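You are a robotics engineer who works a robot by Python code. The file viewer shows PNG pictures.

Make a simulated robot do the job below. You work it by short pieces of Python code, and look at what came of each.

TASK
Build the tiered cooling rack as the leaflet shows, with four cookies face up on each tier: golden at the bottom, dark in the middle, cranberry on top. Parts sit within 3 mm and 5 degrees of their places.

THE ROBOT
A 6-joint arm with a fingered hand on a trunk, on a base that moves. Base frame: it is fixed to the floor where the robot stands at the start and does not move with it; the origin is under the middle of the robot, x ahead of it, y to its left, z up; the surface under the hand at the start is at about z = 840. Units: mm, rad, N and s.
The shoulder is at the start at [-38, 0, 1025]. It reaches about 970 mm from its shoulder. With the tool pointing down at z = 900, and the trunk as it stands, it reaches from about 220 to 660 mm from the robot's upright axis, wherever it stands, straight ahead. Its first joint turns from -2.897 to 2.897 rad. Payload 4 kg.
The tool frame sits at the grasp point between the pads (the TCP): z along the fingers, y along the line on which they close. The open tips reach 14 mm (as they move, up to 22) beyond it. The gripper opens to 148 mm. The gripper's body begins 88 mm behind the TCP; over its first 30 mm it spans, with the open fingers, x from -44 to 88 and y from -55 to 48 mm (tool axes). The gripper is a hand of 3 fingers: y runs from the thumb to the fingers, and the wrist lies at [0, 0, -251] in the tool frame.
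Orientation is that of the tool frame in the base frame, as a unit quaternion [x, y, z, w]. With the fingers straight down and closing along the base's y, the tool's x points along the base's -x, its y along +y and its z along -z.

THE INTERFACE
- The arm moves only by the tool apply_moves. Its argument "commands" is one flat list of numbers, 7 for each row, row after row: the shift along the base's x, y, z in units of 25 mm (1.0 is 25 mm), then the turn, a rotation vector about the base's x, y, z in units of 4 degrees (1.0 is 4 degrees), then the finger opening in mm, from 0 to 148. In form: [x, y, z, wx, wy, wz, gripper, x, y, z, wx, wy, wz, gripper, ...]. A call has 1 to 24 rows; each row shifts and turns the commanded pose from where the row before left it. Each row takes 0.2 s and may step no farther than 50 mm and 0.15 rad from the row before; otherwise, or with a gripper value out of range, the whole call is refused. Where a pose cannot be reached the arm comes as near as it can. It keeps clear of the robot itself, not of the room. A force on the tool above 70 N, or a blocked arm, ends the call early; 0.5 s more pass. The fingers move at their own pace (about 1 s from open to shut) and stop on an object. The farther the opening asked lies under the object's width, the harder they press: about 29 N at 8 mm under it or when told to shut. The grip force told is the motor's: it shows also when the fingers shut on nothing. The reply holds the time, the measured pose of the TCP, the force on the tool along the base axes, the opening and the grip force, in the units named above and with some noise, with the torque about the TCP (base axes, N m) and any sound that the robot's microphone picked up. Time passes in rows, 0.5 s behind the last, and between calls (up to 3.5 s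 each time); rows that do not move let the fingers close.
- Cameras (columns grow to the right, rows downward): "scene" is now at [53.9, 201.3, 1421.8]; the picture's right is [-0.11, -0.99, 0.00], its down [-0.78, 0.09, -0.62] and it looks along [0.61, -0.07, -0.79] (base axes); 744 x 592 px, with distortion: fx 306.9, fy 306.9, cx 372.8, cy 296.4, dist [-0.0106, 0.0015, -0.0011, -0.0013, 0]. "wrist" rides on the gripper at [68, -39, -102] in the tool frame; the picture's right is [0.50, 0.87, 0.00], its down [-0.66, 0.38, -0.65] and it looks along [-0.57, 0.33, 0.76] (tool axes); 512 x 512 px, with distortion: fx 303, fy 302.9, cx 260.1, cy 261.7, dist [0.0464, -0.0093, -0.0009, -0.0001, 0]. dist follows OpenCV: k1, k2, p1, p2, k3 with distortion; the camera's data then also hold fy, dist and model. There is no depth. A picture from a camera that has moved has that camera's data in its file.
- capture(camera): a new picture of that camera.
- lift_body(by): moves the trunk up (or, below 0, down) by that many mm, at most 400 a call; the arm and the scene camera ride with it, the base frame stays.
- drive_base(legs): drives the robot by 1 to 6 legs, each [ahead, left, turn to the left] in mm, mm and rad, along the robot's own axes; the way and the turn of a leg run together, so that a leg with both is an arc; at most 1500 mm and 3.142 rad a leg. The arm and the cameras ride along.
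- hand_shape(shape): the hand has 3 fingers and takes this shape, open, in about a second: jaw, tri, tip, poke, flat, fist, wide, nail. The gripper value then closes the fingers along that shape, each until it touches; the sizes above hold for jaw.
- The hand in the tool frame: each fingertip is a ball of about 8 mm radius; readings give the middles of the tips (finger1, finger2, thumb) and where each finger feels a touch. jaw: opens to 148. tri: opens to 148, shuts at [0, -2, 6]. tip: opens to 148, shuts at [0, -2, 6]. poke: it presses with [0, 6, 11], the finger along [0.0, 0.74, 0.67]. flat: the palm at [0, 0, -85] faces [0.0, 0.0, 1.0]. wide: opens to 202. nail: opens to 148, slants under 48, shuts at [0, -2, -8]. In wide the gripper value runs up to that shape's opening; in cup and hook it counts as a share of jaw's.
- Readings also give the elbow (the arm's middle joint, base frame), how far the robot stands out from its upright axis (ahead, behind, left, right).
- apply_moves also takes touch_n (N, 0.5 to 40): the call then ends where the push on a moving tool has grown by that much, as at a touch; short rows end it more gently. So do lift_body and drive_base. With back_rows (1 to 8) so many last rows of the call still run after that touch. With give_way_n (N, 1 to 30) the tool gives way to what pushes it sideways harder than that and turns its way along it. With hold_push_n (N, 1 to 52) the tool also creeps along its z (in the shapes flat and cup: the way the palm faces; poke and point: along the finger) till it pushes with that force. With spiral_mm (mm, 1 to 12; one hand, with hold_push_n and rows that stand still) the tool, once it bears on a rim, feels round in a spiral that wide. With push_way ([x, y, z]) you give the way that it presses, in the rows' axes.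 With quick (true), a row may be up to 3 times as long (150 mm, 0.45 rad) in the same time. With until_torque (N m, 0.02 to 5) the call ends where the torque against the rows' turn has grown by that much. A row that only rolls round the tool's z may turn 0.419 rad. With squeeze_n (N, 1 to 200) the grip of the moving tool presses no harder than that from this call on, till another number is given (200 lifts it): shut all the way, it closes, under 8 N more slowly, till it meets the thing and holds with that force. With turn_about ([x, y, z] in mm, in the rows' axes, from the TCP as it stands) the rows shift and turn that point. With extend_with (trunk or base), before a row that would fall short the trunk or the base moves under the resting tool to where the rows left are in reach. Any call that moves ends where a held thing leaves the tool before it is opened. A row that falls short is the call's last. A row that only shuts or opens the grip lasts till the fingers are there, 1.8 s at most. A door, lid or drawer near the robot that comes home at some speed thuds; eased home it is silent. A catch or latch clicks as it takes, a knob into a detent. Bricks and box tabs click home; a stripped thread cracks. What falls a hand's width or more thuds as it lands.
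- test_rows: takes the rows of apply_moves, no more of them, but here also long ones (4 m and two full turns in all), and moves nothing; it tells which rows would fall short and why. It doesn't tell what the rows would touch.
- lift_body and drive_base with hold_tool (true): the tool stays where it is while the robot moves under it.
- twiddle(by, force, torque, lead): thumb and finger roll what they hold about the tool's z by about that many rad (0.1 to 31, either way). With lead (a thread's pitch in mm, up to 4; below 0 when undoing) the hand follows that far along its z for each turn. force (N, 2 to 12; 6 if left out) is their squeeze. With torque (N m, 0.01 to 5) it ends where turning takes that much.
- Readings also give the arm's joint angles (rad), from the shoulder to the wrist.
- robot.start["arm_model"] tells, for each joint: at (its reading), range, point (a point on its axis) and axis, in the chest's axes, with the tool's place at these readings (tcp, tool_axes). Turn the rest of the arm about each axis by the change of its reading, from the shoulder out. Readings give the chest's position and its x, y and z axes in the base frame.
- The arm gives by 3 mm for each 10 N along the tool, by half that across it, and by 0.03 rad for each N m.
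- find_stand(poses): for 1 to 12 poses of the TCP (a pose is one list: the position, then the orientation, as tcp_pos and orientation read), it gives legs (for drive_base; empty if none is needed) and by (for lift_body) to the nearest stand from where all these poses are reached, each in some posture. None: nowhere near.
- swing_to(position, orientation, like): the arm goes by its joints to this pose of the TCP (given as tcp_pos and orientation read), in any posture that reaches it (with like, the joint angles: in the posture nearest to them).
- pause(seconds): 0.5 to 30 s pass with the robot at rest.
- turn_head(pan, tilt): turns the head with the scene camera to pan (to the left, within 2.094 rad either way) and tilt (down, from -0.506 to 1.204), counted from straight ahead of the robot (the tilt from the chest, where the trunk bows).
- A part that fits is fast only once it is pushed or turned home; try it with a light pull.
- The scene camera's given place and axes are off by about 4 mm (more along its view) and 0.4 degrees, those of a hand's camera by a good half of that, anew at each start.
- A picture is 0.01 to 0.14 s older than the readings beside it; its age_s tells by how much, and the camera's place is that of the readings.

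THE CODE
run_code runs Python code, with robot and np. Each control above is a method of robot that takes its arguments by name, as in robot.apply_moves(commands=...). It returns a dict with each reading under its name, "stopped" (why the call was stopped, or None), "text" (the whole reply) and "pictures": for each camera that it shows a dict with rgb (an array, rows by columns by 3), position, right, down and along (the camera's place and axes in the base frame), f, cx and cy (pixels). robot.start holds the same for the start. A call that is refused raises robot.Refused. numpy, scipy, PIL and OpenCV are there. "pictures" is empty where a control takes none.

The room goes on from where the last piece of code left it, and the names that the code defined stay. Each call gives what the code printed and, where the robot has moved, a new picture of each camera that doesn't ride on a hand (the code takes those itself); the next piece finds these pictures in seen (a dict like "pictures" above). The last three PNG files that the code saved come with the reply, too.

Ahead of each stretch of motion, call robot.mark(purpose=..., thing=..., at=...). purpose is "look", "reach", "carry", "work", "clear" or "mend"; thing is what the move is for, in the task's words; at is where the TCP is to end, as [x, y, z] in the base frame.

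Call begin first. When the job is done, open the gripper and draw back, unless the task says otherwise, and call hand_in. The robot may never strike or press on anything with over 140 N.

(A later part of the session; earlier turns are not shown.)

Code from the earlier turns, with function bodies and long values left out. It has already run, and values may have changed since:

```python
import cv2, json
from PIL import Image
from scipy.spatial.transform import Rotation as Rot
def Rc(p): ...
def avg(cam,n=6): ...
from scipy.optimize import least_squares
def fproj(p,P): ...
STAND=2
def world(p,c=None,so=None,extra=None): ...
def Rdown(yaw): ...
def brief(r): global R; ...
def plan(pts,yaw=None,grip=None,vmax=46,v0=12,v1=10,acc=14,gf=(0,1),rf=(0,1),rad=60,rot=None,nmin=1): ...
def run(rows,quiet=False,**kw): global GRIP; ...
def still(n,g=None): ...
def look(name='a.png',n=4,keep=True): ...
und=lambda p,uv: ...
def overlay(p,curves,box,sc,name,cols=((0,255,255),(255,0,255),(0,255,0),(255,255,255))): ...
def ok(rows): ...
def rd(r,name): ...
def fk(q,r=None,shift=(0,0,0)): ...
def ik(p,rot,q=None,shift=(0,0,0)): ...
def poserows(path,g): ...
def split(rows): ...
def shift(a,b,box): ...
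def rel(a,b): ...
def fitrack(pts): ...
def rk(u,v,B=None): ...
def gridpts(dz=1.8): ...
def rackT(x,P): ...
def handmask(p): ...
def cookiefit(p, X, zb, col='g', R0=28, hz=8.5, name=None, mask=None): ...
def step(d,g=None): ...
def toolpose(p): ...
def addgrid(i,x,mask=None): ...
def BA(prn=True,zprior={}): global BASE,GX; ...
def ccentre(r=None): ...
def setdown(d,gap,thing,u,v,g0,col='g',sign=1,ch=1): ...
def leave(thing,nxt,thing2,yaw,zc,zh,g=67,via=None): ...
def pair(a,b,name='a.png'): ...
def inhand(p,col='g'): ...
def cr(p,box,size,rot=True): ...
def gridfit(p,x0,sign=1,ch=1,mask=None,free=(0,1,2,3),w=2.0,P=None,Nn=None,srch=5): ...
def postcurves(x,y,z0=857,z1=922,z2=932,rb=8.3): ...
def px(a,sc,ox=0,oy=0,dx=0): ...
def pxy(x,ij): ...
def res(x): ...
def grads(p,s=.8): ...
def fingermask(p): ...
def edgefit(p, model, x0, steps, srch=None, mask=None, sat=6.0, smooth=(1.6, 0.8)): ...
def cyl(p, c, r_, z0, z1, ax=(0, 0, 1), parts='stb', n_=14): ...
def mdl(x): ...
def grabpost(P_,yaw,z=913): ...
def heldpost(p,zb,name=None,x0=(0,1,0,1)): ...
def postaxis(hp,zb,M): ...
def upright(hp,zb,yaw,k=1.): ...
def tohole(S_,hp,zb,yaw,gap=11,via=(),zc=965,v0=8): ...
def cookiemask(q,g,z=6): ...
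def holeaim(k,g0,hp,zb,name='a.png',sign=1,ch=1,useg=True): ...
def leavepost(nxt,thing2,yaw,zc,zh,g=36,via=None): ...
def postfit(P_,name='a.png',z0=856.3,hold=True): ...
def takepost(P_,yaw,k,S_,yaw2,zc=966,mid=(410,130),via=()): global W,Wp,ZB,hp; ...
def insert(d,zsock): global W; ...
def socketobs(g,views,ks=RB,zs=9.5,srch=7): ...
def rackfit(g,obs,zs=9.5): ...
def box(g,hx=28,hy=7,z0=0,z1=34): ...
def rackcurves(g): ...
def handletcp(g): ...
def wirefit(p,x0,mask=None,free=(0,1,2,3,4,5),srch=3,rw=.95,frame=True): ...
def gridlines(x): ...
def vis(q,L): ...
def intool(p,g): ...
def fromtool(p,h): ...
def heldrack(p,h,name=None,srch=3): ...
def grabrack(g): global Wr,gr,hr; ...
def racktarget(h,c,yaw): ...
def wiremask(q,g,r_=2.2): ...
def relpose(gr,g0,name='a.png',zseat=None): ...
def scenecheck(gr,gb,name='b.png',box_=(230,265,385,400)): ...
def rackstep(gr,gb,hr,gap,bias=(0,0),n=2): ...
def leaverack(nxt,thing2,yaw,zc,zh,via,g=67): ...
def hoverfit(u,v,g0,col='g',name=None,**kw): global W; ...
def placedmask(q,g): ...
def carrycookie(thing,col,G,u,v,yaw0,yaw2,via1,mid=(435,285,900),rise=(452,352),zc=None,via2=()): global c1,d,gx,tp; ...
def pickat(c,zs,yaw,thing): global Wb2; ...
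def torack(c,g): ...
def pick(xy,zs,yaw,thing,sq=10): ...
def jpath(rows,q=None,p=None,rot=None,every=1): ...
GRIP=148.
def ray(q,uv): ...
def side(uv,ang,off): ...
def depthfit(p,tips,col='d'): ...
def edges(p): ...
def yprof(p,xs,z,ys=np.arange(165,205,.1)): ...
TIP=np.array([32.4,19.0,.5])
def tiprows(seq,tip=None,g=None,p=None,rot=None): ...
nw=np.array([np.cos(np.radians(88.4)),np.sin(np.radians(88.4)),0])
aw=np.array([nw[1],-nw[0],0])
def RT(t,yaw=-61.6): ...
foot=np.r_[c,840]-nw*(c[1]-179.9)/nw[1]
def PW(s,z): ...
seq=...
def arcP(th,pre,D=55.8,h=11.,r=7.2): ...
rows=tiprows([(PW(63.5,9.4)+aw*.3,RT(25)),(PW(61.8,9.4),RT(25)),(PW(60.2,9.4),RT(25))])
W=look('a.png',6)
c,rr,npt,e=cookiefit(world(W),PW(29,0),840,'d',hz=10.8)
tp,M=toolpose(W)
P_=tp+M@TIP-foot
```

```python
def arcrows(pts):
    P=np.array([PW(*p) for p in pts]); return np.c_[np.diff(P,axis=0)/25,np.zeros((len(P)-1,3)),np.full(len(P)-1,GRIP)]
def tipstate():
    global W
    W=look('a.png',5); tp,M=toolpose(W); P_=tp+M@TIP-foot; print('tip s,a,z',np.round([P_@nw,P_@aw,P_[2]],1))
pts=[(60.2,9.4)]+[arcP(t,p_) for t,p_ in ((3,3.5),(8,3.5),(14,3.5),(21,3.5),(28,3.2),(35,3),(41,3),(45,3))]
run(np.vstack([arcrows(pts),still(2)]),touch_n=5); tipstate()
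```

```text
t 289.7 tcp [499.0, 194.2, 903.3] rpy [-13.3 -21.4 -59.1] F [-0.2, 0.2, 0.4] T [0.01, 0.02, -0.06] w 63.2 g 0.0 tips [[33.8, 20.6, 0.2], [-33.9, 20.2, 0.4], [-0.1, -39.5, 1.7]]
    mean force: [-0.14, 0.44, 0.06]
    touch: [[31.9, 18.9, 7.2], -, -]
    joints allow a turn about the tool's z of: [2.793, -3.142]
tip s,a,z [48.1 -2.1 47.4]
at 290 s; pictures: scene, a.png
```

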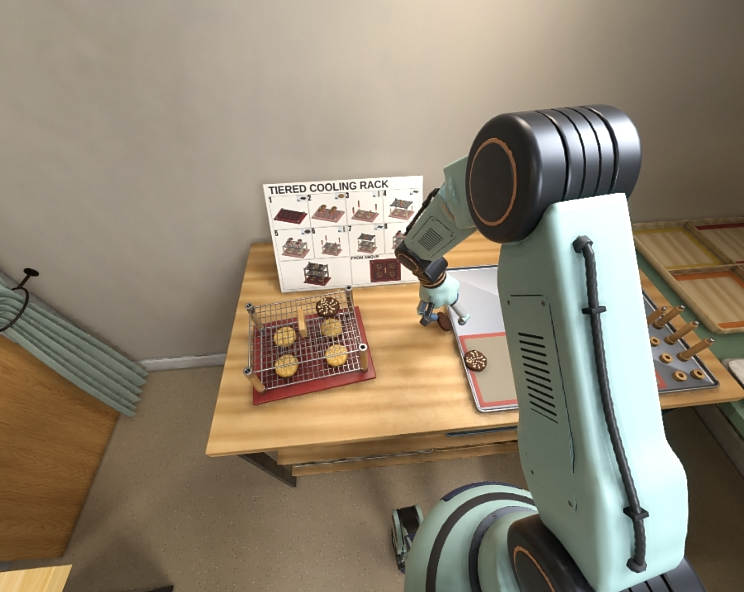

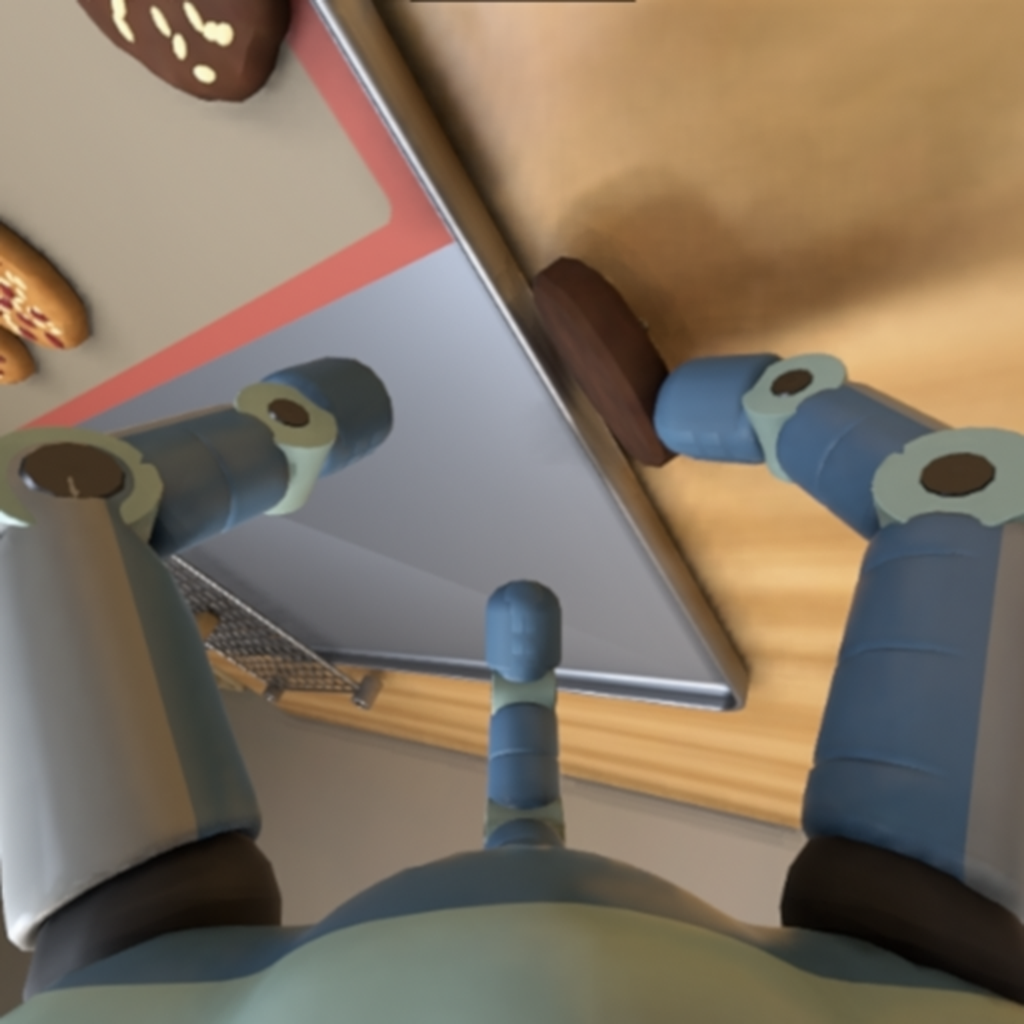

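```python
pts=[arcP(t,p_) for t,p_ in ((45,3),(50,3.7),(57,4),(64,4),(71,3.8),(78,3.5),(84,3.2),(88,3))]
robot.mark(purpose='mend',thing='dark cookie',at=list(PW(*pts[-1])-RT(25).apply(TIP)))
rows=arcrows(pts); rows[:,:3]+=aw*1.2/25/len(rows)
run(np.vstack([rows,still(2)]),touch_n=5); tipstate()
```

```text
t 292.1 tcp [498.9, 160.8, 917.9] rpy [-13.3 -21.4 -59.1] F [-0.3, -0.6, 0.9] T [0.01, 0.0, -0.01] w 63.4 g 0.1 tips [[35.1, 19.0, 1.7], [-33.9, 20.2, 0.4], [-0.1, -39.5, 1.7]]
    mean force: [0.01, -0.01, 0.23]
    joints allow a turn about the tool's z of: [2.793, -3.142]
tip s,a,z [14.2  0.2 60.4]
at 292 s; pictures: scene, a.png
```

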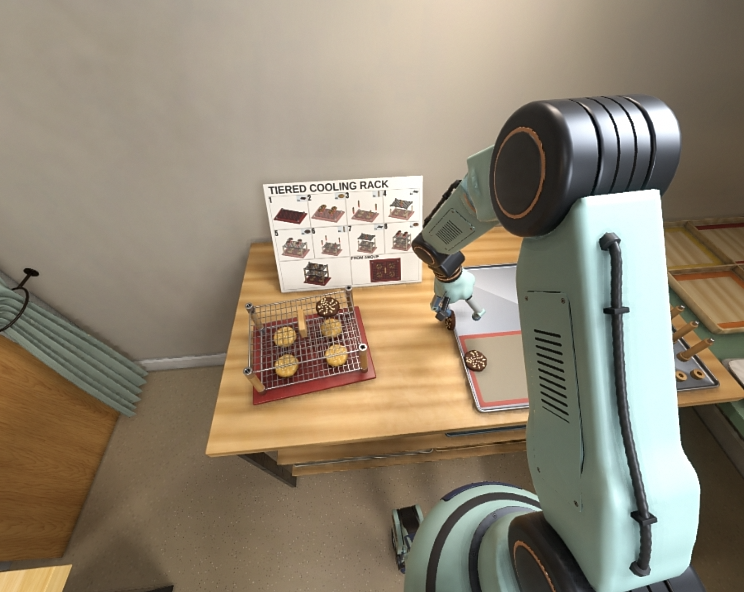

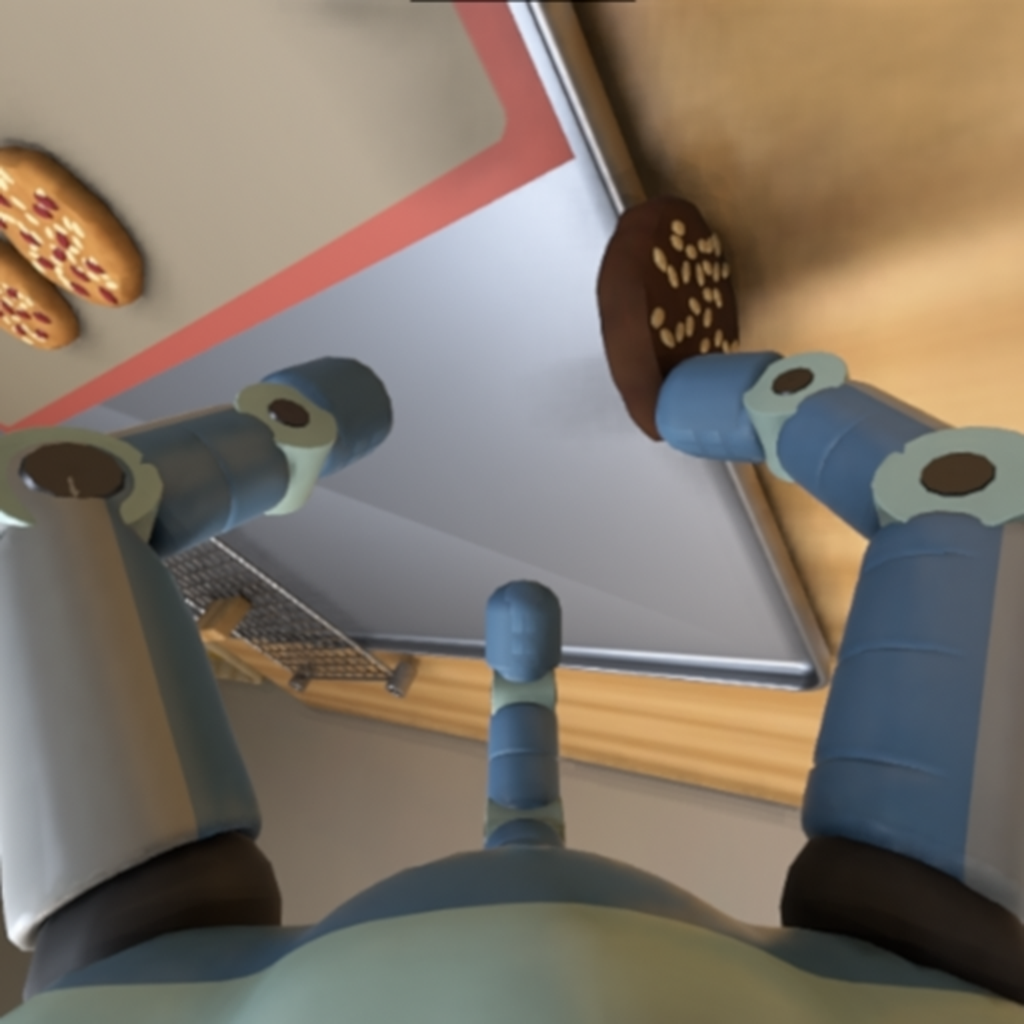

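```python
def disc(cb,n,Rr=28,h=11):
    n=np.array(n,float); n/=np.linalg.norm(n); e1=np.cross(n,aw); e1/=np.linalg.norm(e1); e2=np.cross(n,e1); t=np.linspace(0,2*np.pi,60)[:,None]
    return [cb+Rr*(np.cos(t)*e1+np.sin(t)*e2), cb+h*n+(Rr-3)*(np.cos(t)*e1+np.sin(t)*e2)]
q=world(W)
overlay(q,disc(PW(0,28)-aw*1,nw),(270,70,400,250),6,'a.png',cols=((0,255,255),(255,0,255)))
S=avg('scene',8); S['cam']='scene'; S['stand']=STAND
overlay(world(S),disc(PW(0,28)-aw*1,nw),(420,290,490,350),12,'b.png',cols=((0,255,255),(255,0,255)))
```

```text
at 292 s; pictures: a.png, b.png
```

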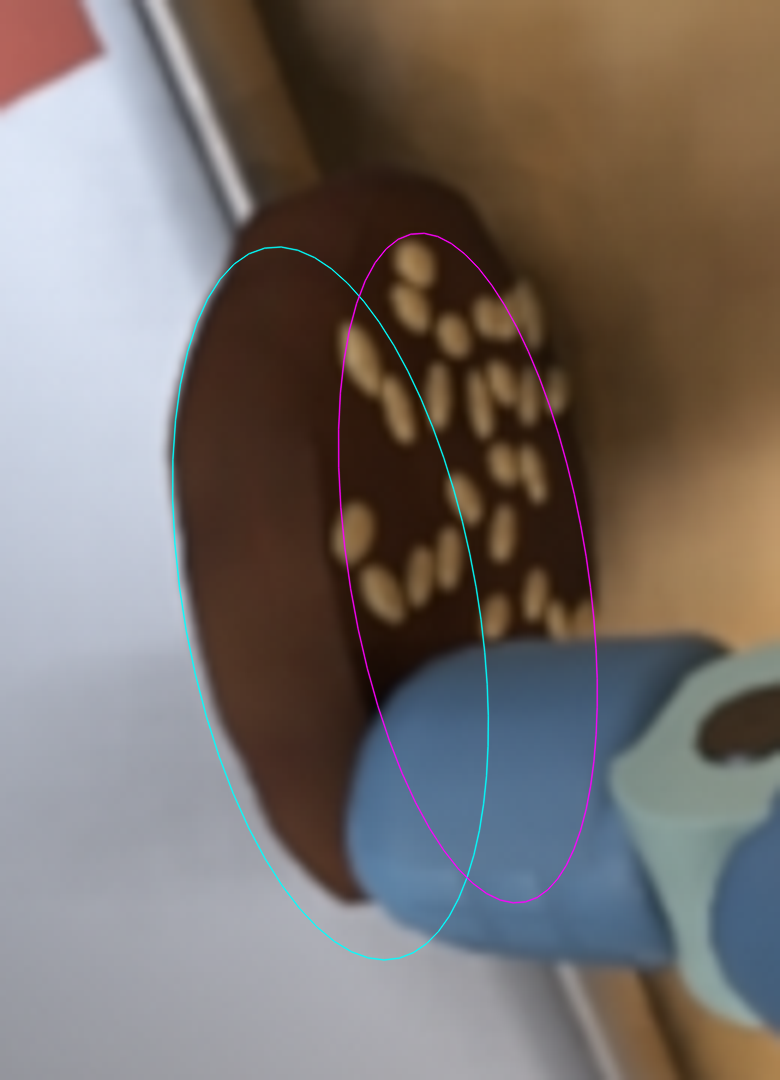

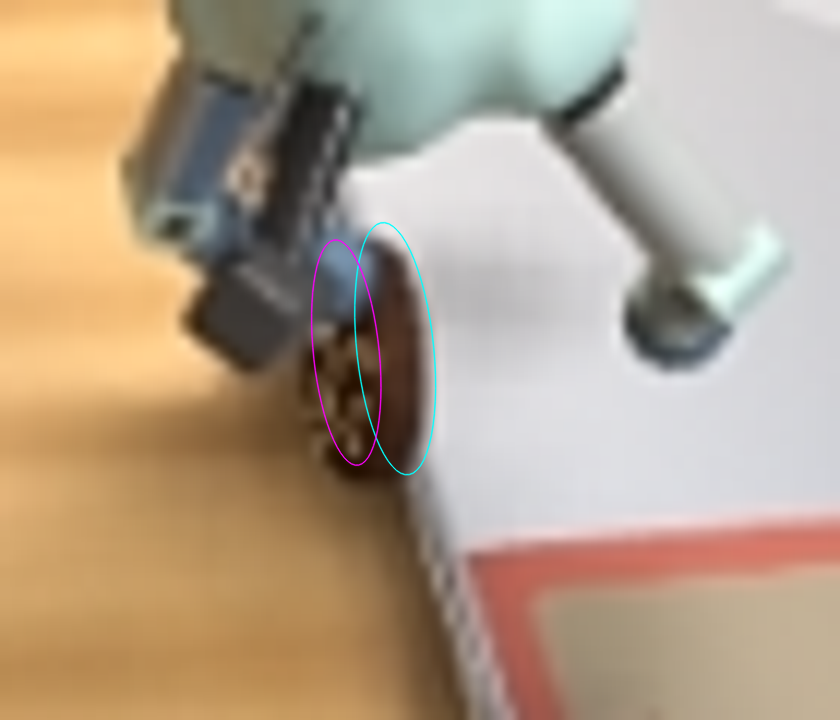

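```python
def ovP(ph,L=30,o=19.): t=np.radians(ph); return np.array([o*np.cos(t)-L*np.sin(t),15+o*np.sin(t)+L*np.cos(t)])
pts=[arcP(88,3),(19,58),(21,52),(20,47)]+[ovP(t,o=17.5) for t in (4,12,20,28,36,44,52,60)]
robot.mark(purpose='mend',thing='dark cookie',at=list(PW(*pts[-1])-RT(25).apply(TIP)))
rows=arcrows(pts); rows[:3,:3]+=aw*-5.5/25/3
if ok(rows):
    run(rows,touch_n=4); tipstate()
```

```text
t 294.8 tcp [494.7, 128.6, 901.6] rpy [-13.3 -21.4 -59.1] F [-1.3, -0.2, 0.5] T [0.01, 0.0, -0.04] w 63.5 g 0.0 tips [[35.1, 19.0, 1.7], [-33.9, 20.2, 0.4], [-0.1, -39.5, 1.7]]
    joints allow a turn about the tool's z of: [2.793, -3.142]
tip s,a,z [-17.2  -5.2  44.4]
at 295 s; pictures: scene, a.png
```

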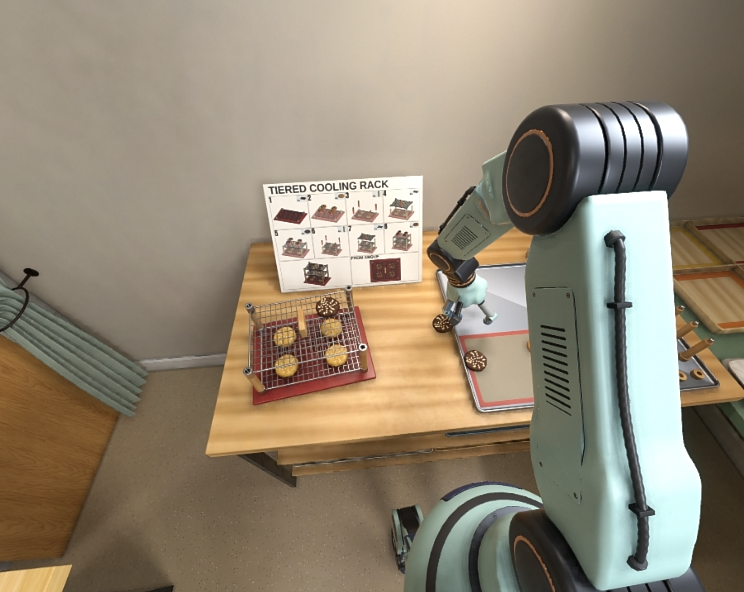

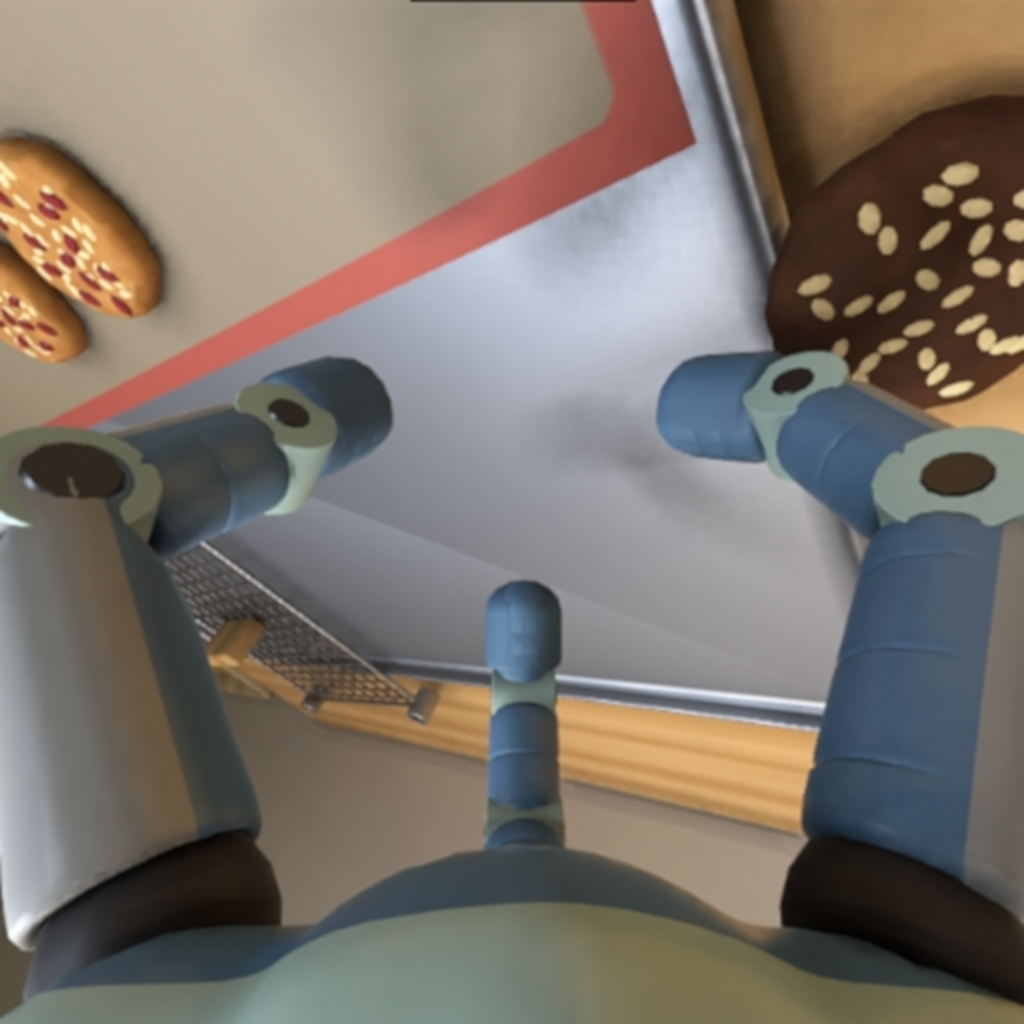

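```python
S=avg('scene',8); S['cam']='scene'; S['stand']=STAND
def leanpose(L,a):
    # low edge on the table, underside resting on the rim's outer top edge L mm from the low edge
    t=np.arcsin(15/L); e=-nw*np.cos(t)+np.array([0,0,np.sin(t)]); n=nw*np.sin(t)+np.array([0,0,np.cos(t)])
    return PW(L*np.cos(t),0)+aw*a+28*e,n
for nm,(cb,n) in (('a',leanpose(53,-6)),('b',(PW(30,0)-6*aw,[0,.0001,1]))):
    overlay(world(W),disc(cb,n,h=10),(360,20,512,230),4,nm+'1.png',cols=((0,255,255),(255,0,255)))
    overlay(world(S),disc(cb,n,h=10),(420,300,470,345),840/45,nm+'2.png',cols=((0,255,255),(255,0,255))) if False else overlay(world(S),disc(cb,n,h=10),(420,301,470,343),20,nm+'2.png',cols=((0,255,255),(255,0,255)))
    Image.fromarray(np.hstack([np.array(Image.open(nm+k+'.png'))[:840] for k in '12'])).save(nm+'.png')
```

```text
at 295 s; pictures: b1.png, b2.png, b.png
```

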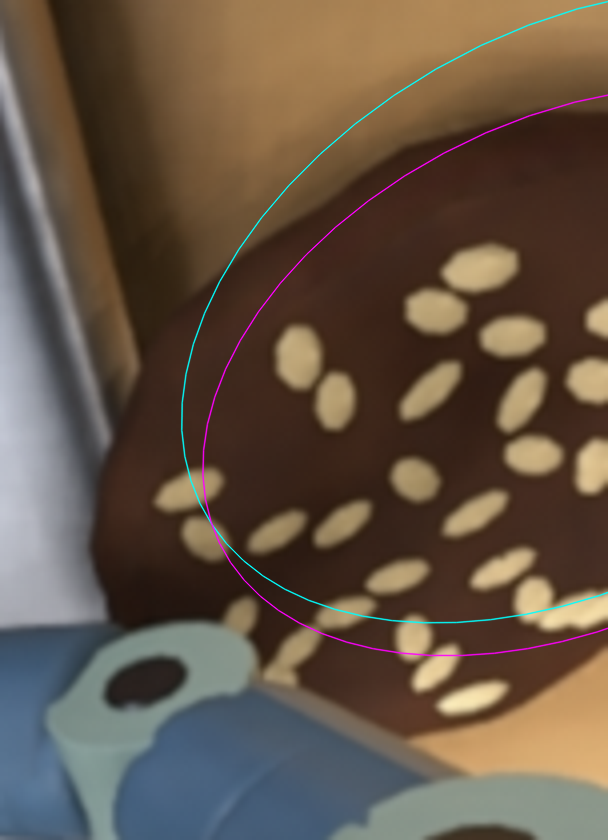

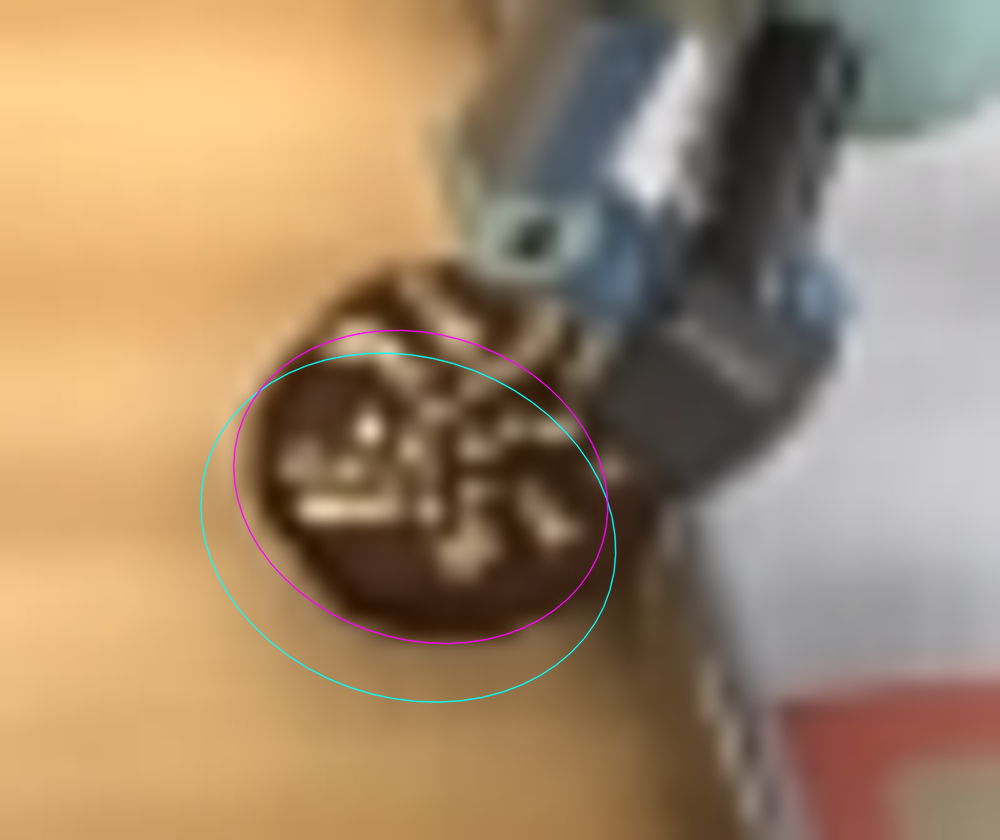

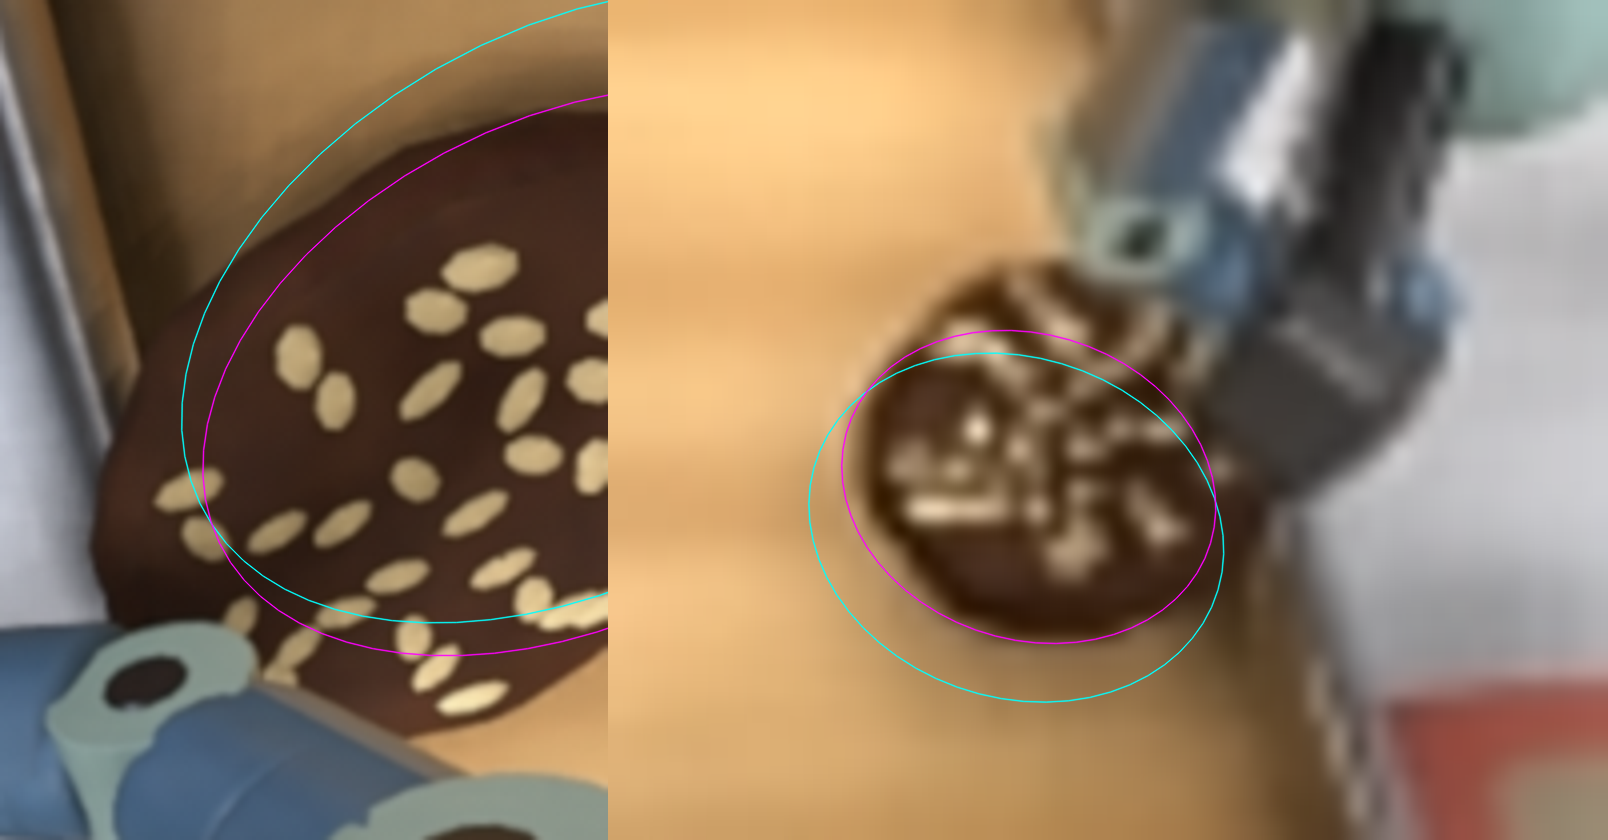

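```python
def discpts(cb,n,prof=((0,28),(5,28),(9.5,25),(11,20))):
    n=np.array(n,float); n/=np.linalg.norm(n); e1=np.cross(n,[1,0,0]); e1/=np.linalg.norm(e1); e2=np.cross(n,e1); t=np.linspace(0,2*np.pi,72)[:,None]
    return np.vstack([cb+h*n+r_*(np.cos(t)*e1+np.sin(t)*e2) for h,r_ in prof])
def silfit(p,pose,x0,pts):
    q=world(p)
    def res(x):
        H=cv2.convexHull(fproj(q,discpts(*pose(x))).astype(np.float32))
        return np.array([cv2.pointPolygonTest(H,(float(u),float(v)),True) for u,v in pts])
    s=least_squares(res,x0,diff_step=None,x_scale=1,jac=lambda x:np.stack([(res(x+.2*e)-res(x-.2*e))/.4 for e in np.eye(len(x))],1),loss='soft_l1'); return s.x,np.sqrt(np.mean(s.fun**2))
pts=np.array([(108,615),(93,540),(100,480),(130,385),(165,325),(240,260),(330,200),(400,150),(480,125),(560,112),(600,112),(430,737),(500,718),(560,680),(600,648)])/4+[360,20]-.5
x,e=silfit(W,lambda x:leanpose(*x),[53,-6],pts); print(x,e,np.degrees(np.arcsin(15/x[0])),leanpose(*x))
cb,n=leanpose(*x)
overlay(world(W),disc(cb,n,h=10),(360,20,512,230),4,'a1.png',cols=((0,255,255),(255,0,255)))
overlay(world(S),disc(cb,n,h=10),(420,301,470,343),20,'a2.png',cols=((0,255,255),(255,0,255)))
Image.fromarray(np.hstack([np.array(Image.open('a'+k+'.png'))[:840] for k in '12'])).save('a.png')
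```

```text
code113:4: RuntimeWarning: invalid value encountered in arcsin
  t=np.arcsin(15/L); e=-nw*np.cos(t)+np.array([0,0,np.sin(t)]); n=nw*np.sin(t)+np.array([0,0,np.cos(t)])
[50.46 -3.47] 1.2630867792889877 17.294817290175803 (array([496.86, 201.43, 848.32]), array([0.01, 0.3 , 0.95]))
at 295 s; pictures: a1.png, a2.png, a.png
```

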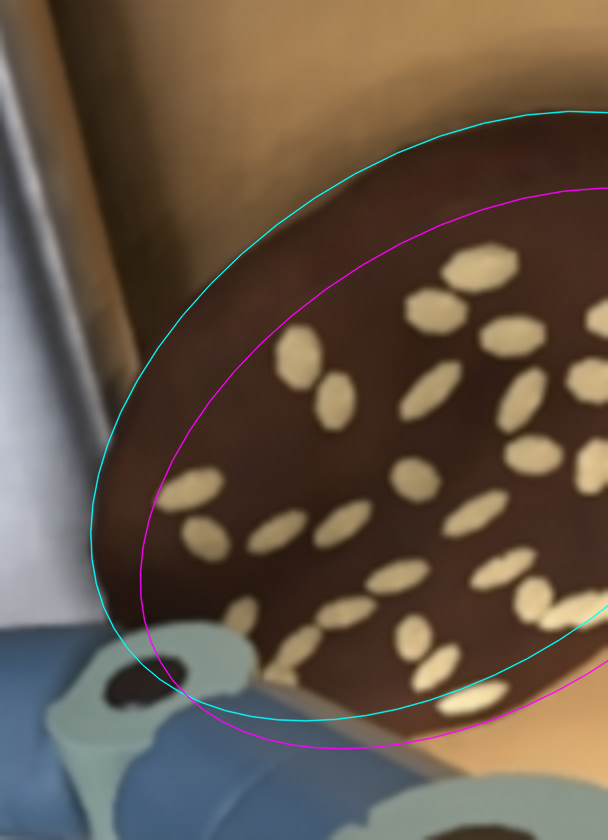

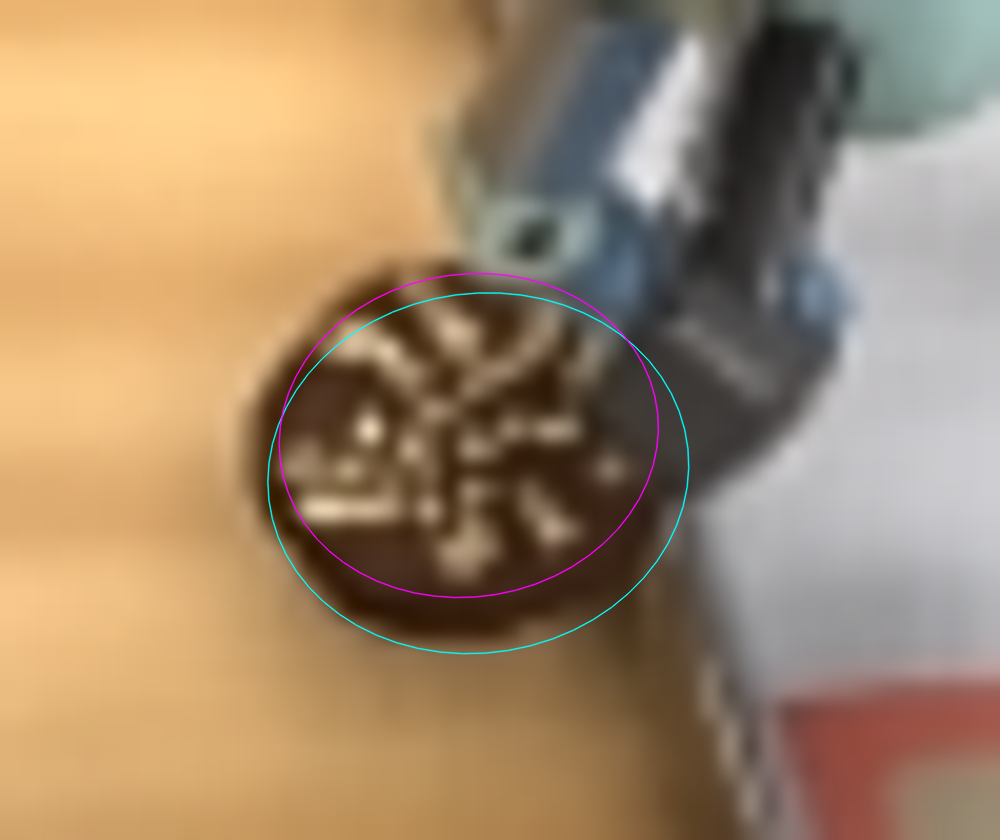

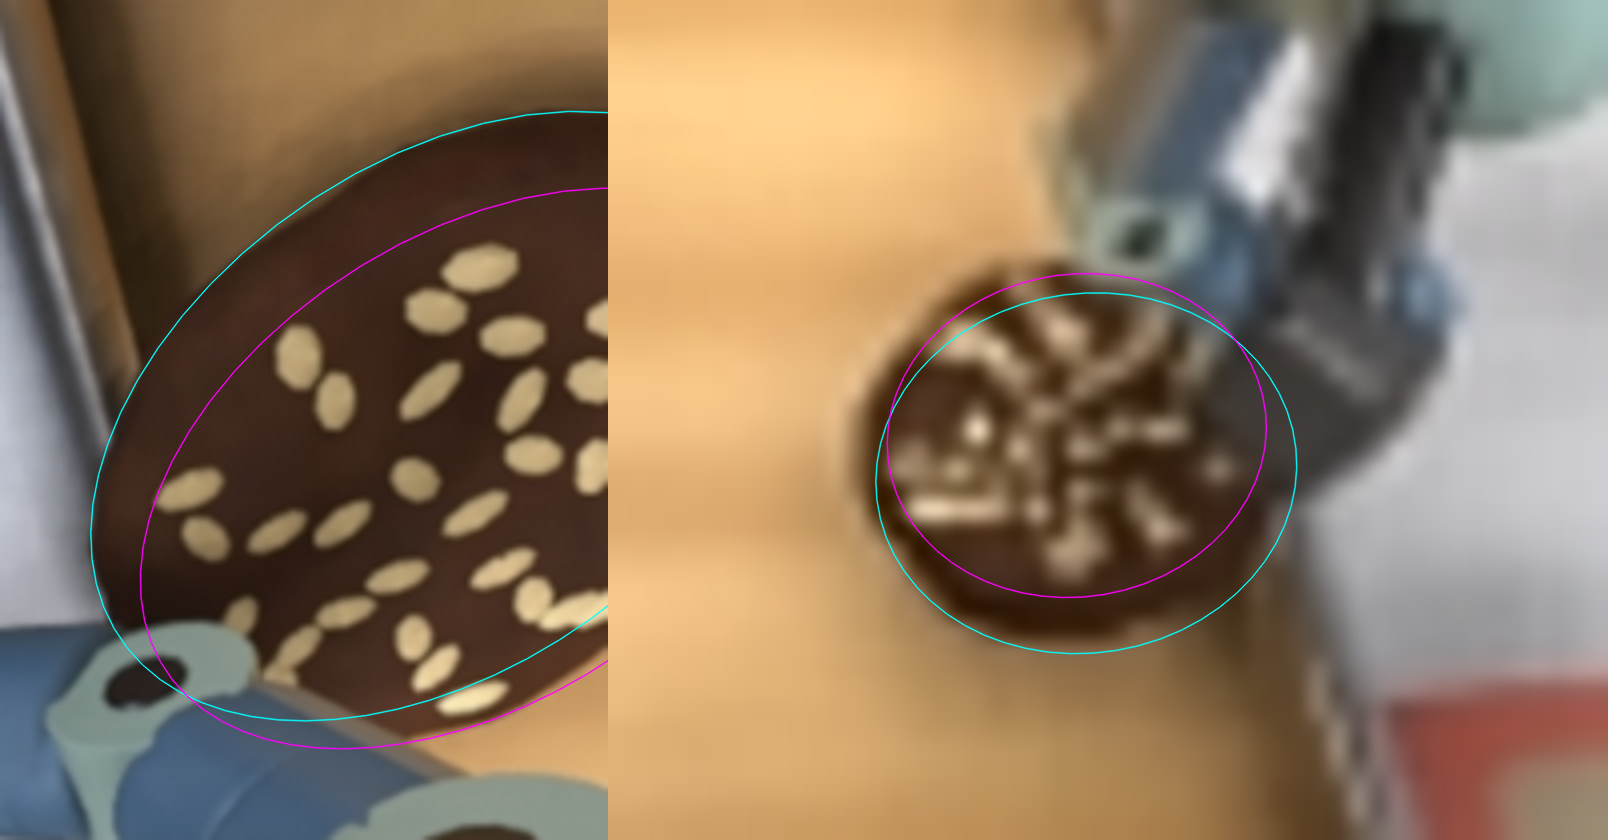

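```python
cb,n=leanpose(*x); rotL=RT(17.3,-1.6); n=-rotL.apply([0,0,1]); hov=cb+n*50
robot.mark(purpose='mend',thing='dark cookie',at=list(cb+n*8))
rows=plan([(495,150,918),(hov[0],hov[1]-8,912),hov],rot=rotL,grip=69,v0=10,v1=8,vmax=30,rad=15,rf=(.05,.9),gf=(0,.5))
if ok(rows):
    run(rows); W=look('b.png',6); tp,M=toolpose(W)
    # fit in a frame in which the cookie is level
    def level(p,Rm,o):
        q=dict(world(p)); q['position']=Rm.T@(q['position']-o)+[0,0,840]; q['right'],q['down'],q['along']=(Rm.T@Rc(world(p))).T; return q
    Rm=Rot.from_rotvec(-np.radians(17.3)*aw).as_matrix()
    c,rr,npt,e=cookiefit(level(W,Rm,cb),(0,0),840,'d',hz=10.8,name='c.png'); print(c,rr,npt,e,'tool',Rm.T@(tp-cb))
    overlay(world(W),disc(cb,n,h=10),(150,110,370,290),4,'a.png',cols=((0,255,255),(255,0,255)))
```

```text
t 297.5 tcp [495.2, 216.5, 895.0] rpy [-17.4  -0.1  -1.4] F [-0.4, -1.2, 0.1] T [-0.01, 0.03, -0.02] w 68.1 g 0.0 tips [[36.7, 21.4, 4.1], [-35.8, 20.4, 2.7], [-0.7, -41.9, 3.6]]
    joints allow a turn about the tool's z of: [4.014, -1.92]
[-1.39 -1.6 ] 27.6 76 0.31 tool [-2.51 -0.45 48.  ]
at 297 s; pictures: scene, b.png, c.png, a.png
```

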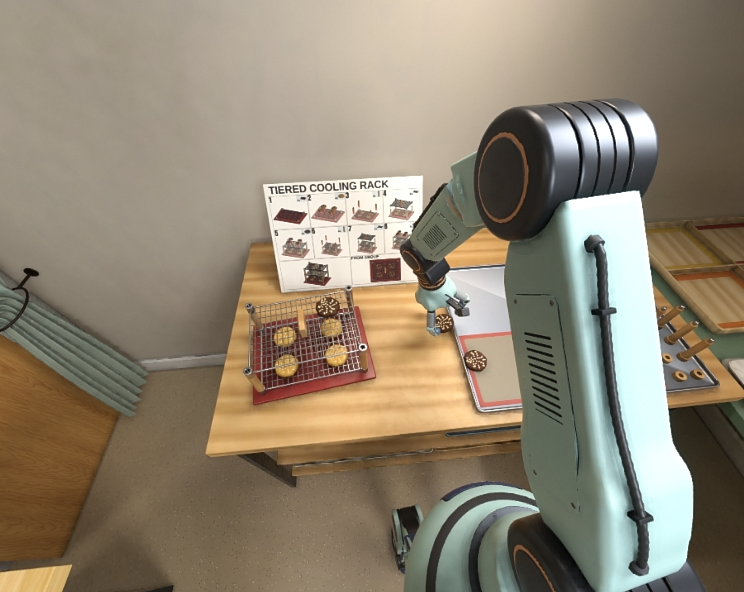

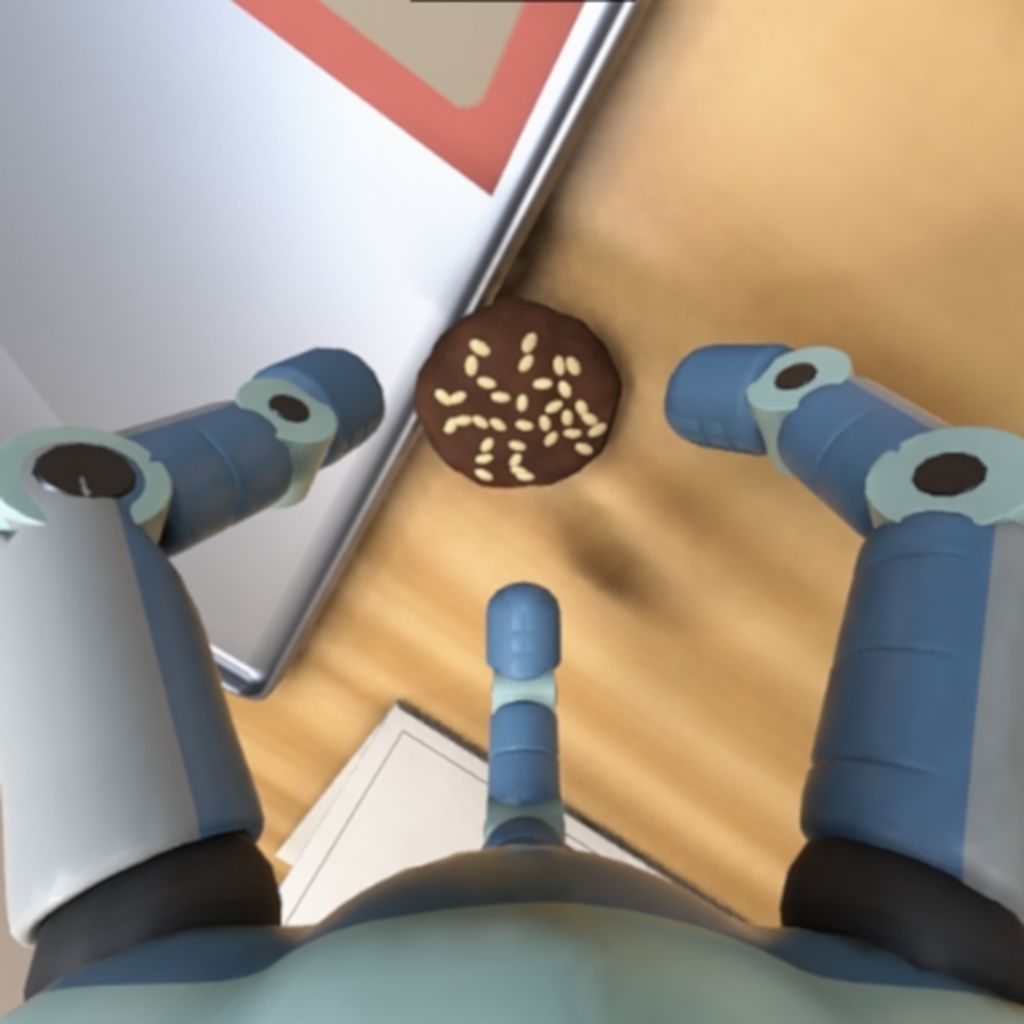

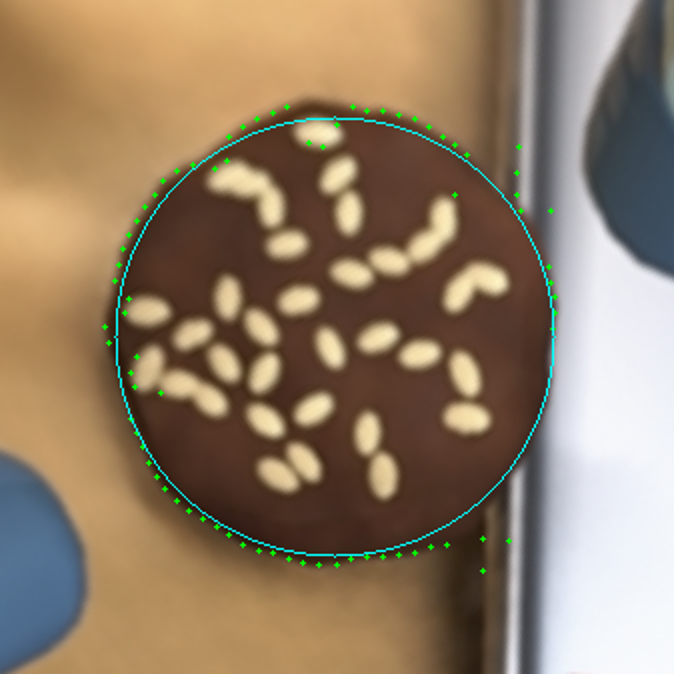

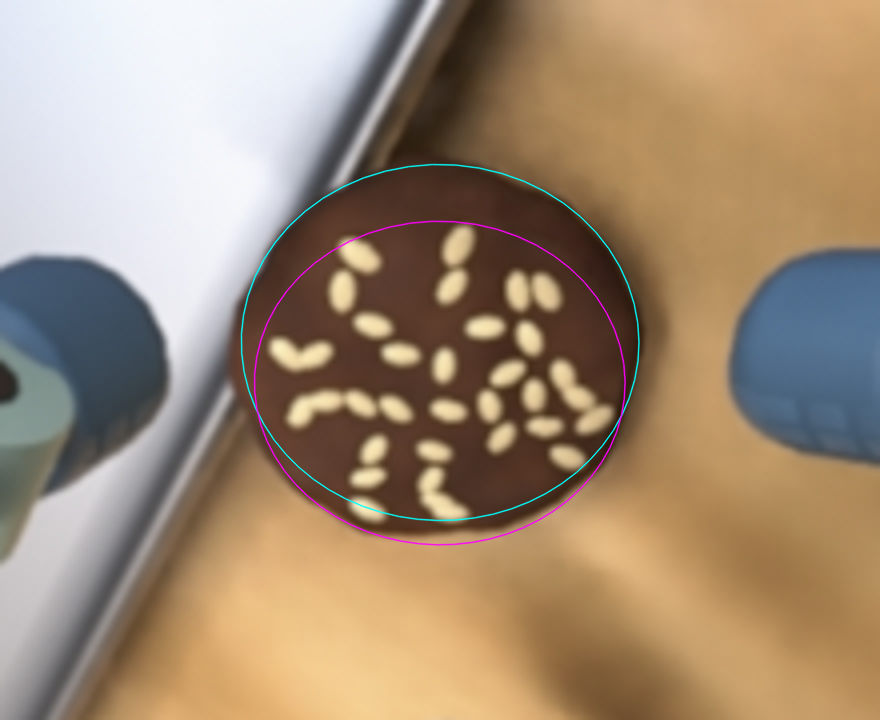

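```python
off=np.array(R['tcp_pos'])-tp; off[2]*=.5
t1=cb+Rm@np.r_[c,28]+off; t2=cb+Rm@np.r_[c,13.5]+off
robot.mark(purpose='mend',thing='dark cookie',at=list(cb+Rm@np.r_[c,2]))
rows=plan([t1,t2],rot=rotL,v0=8,v1=4,acc=6,rad=8); assert ok(rows); run(rows)
run(np.vstack([still(3),still(3,40)]),squeeze_n=7,hold_push_n=8)
def depthfit(p,tips,col='d'):
    tp,M=toolpose(p); T_=np.array(tips); s=least_squares(lambda c:np.linalg.norm(T_[:,:2]-c[:2],axis=1)-c[2],[0,0,30]); out=[]
    F_=M@np.diag([1,-1,-1]); q=level(p,F_,tp)
    for dz in T_[:,2].mean()+np.array([4,6.5,9,11.5]):
        c_,rr,n_,e=cookiefit(q,(0,0),840-dz,hz=10.8,col=col); v=c_*[1,-1]; out.append((dz,(v-s.x[:2])@[.866,-.5],rr,e))
    out=np.array(out); k=np.polyfit(out[:,1],out[:,0],1); return round(float(k[1]),1), round(float(k[1]-T_[:,2].mean()),1)
Wb2=look('a.png',5,keep=False); print(ccentre(),'tool',Rm.T@(toolpose(Wb2)[0]-cb),depthfit(Wb2,R['fingertips']))
```

```text
t 298.6 tcp [497.0, 206.1, 863.5] rpy [-17.2  -0.1  -1.5] F [0.6, -0.1, -0.8] T [0.01, -0.03, -0.06] w 68.1 g 0.1 tips [[36.7, 21.4, 4.1], [-35.8, 20.4, 2.7], [-0.7, -41.9, 3.6]]
    joints allow a turn about the tool's z of: [3.84, -1.92]
t 300.9 tcp [496.6, 201.6, 853.8] rpy [-17.1  -0.   -1.7] F [-1.3, 0.3, 0.1] T [-0.01, 0.0, -0.02] w 39.5 g 0.0 tips [[24.4, 13.3, -7.7], [-23.8, 13.9, -8.5], [-0.1, -28.3, -8.1]]
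    mean force: [0.14, 0.24, 0.85]
    joints allow a turn about the tool's z of: [3.84, -1.92]
    stopped in row 5: the held thing left the tool; the commanded pose is now the measured one
None tool [-0.99 -1.15  4.86] (8.4, 16.5)
at 301 s; pictures: scene, a.png
```

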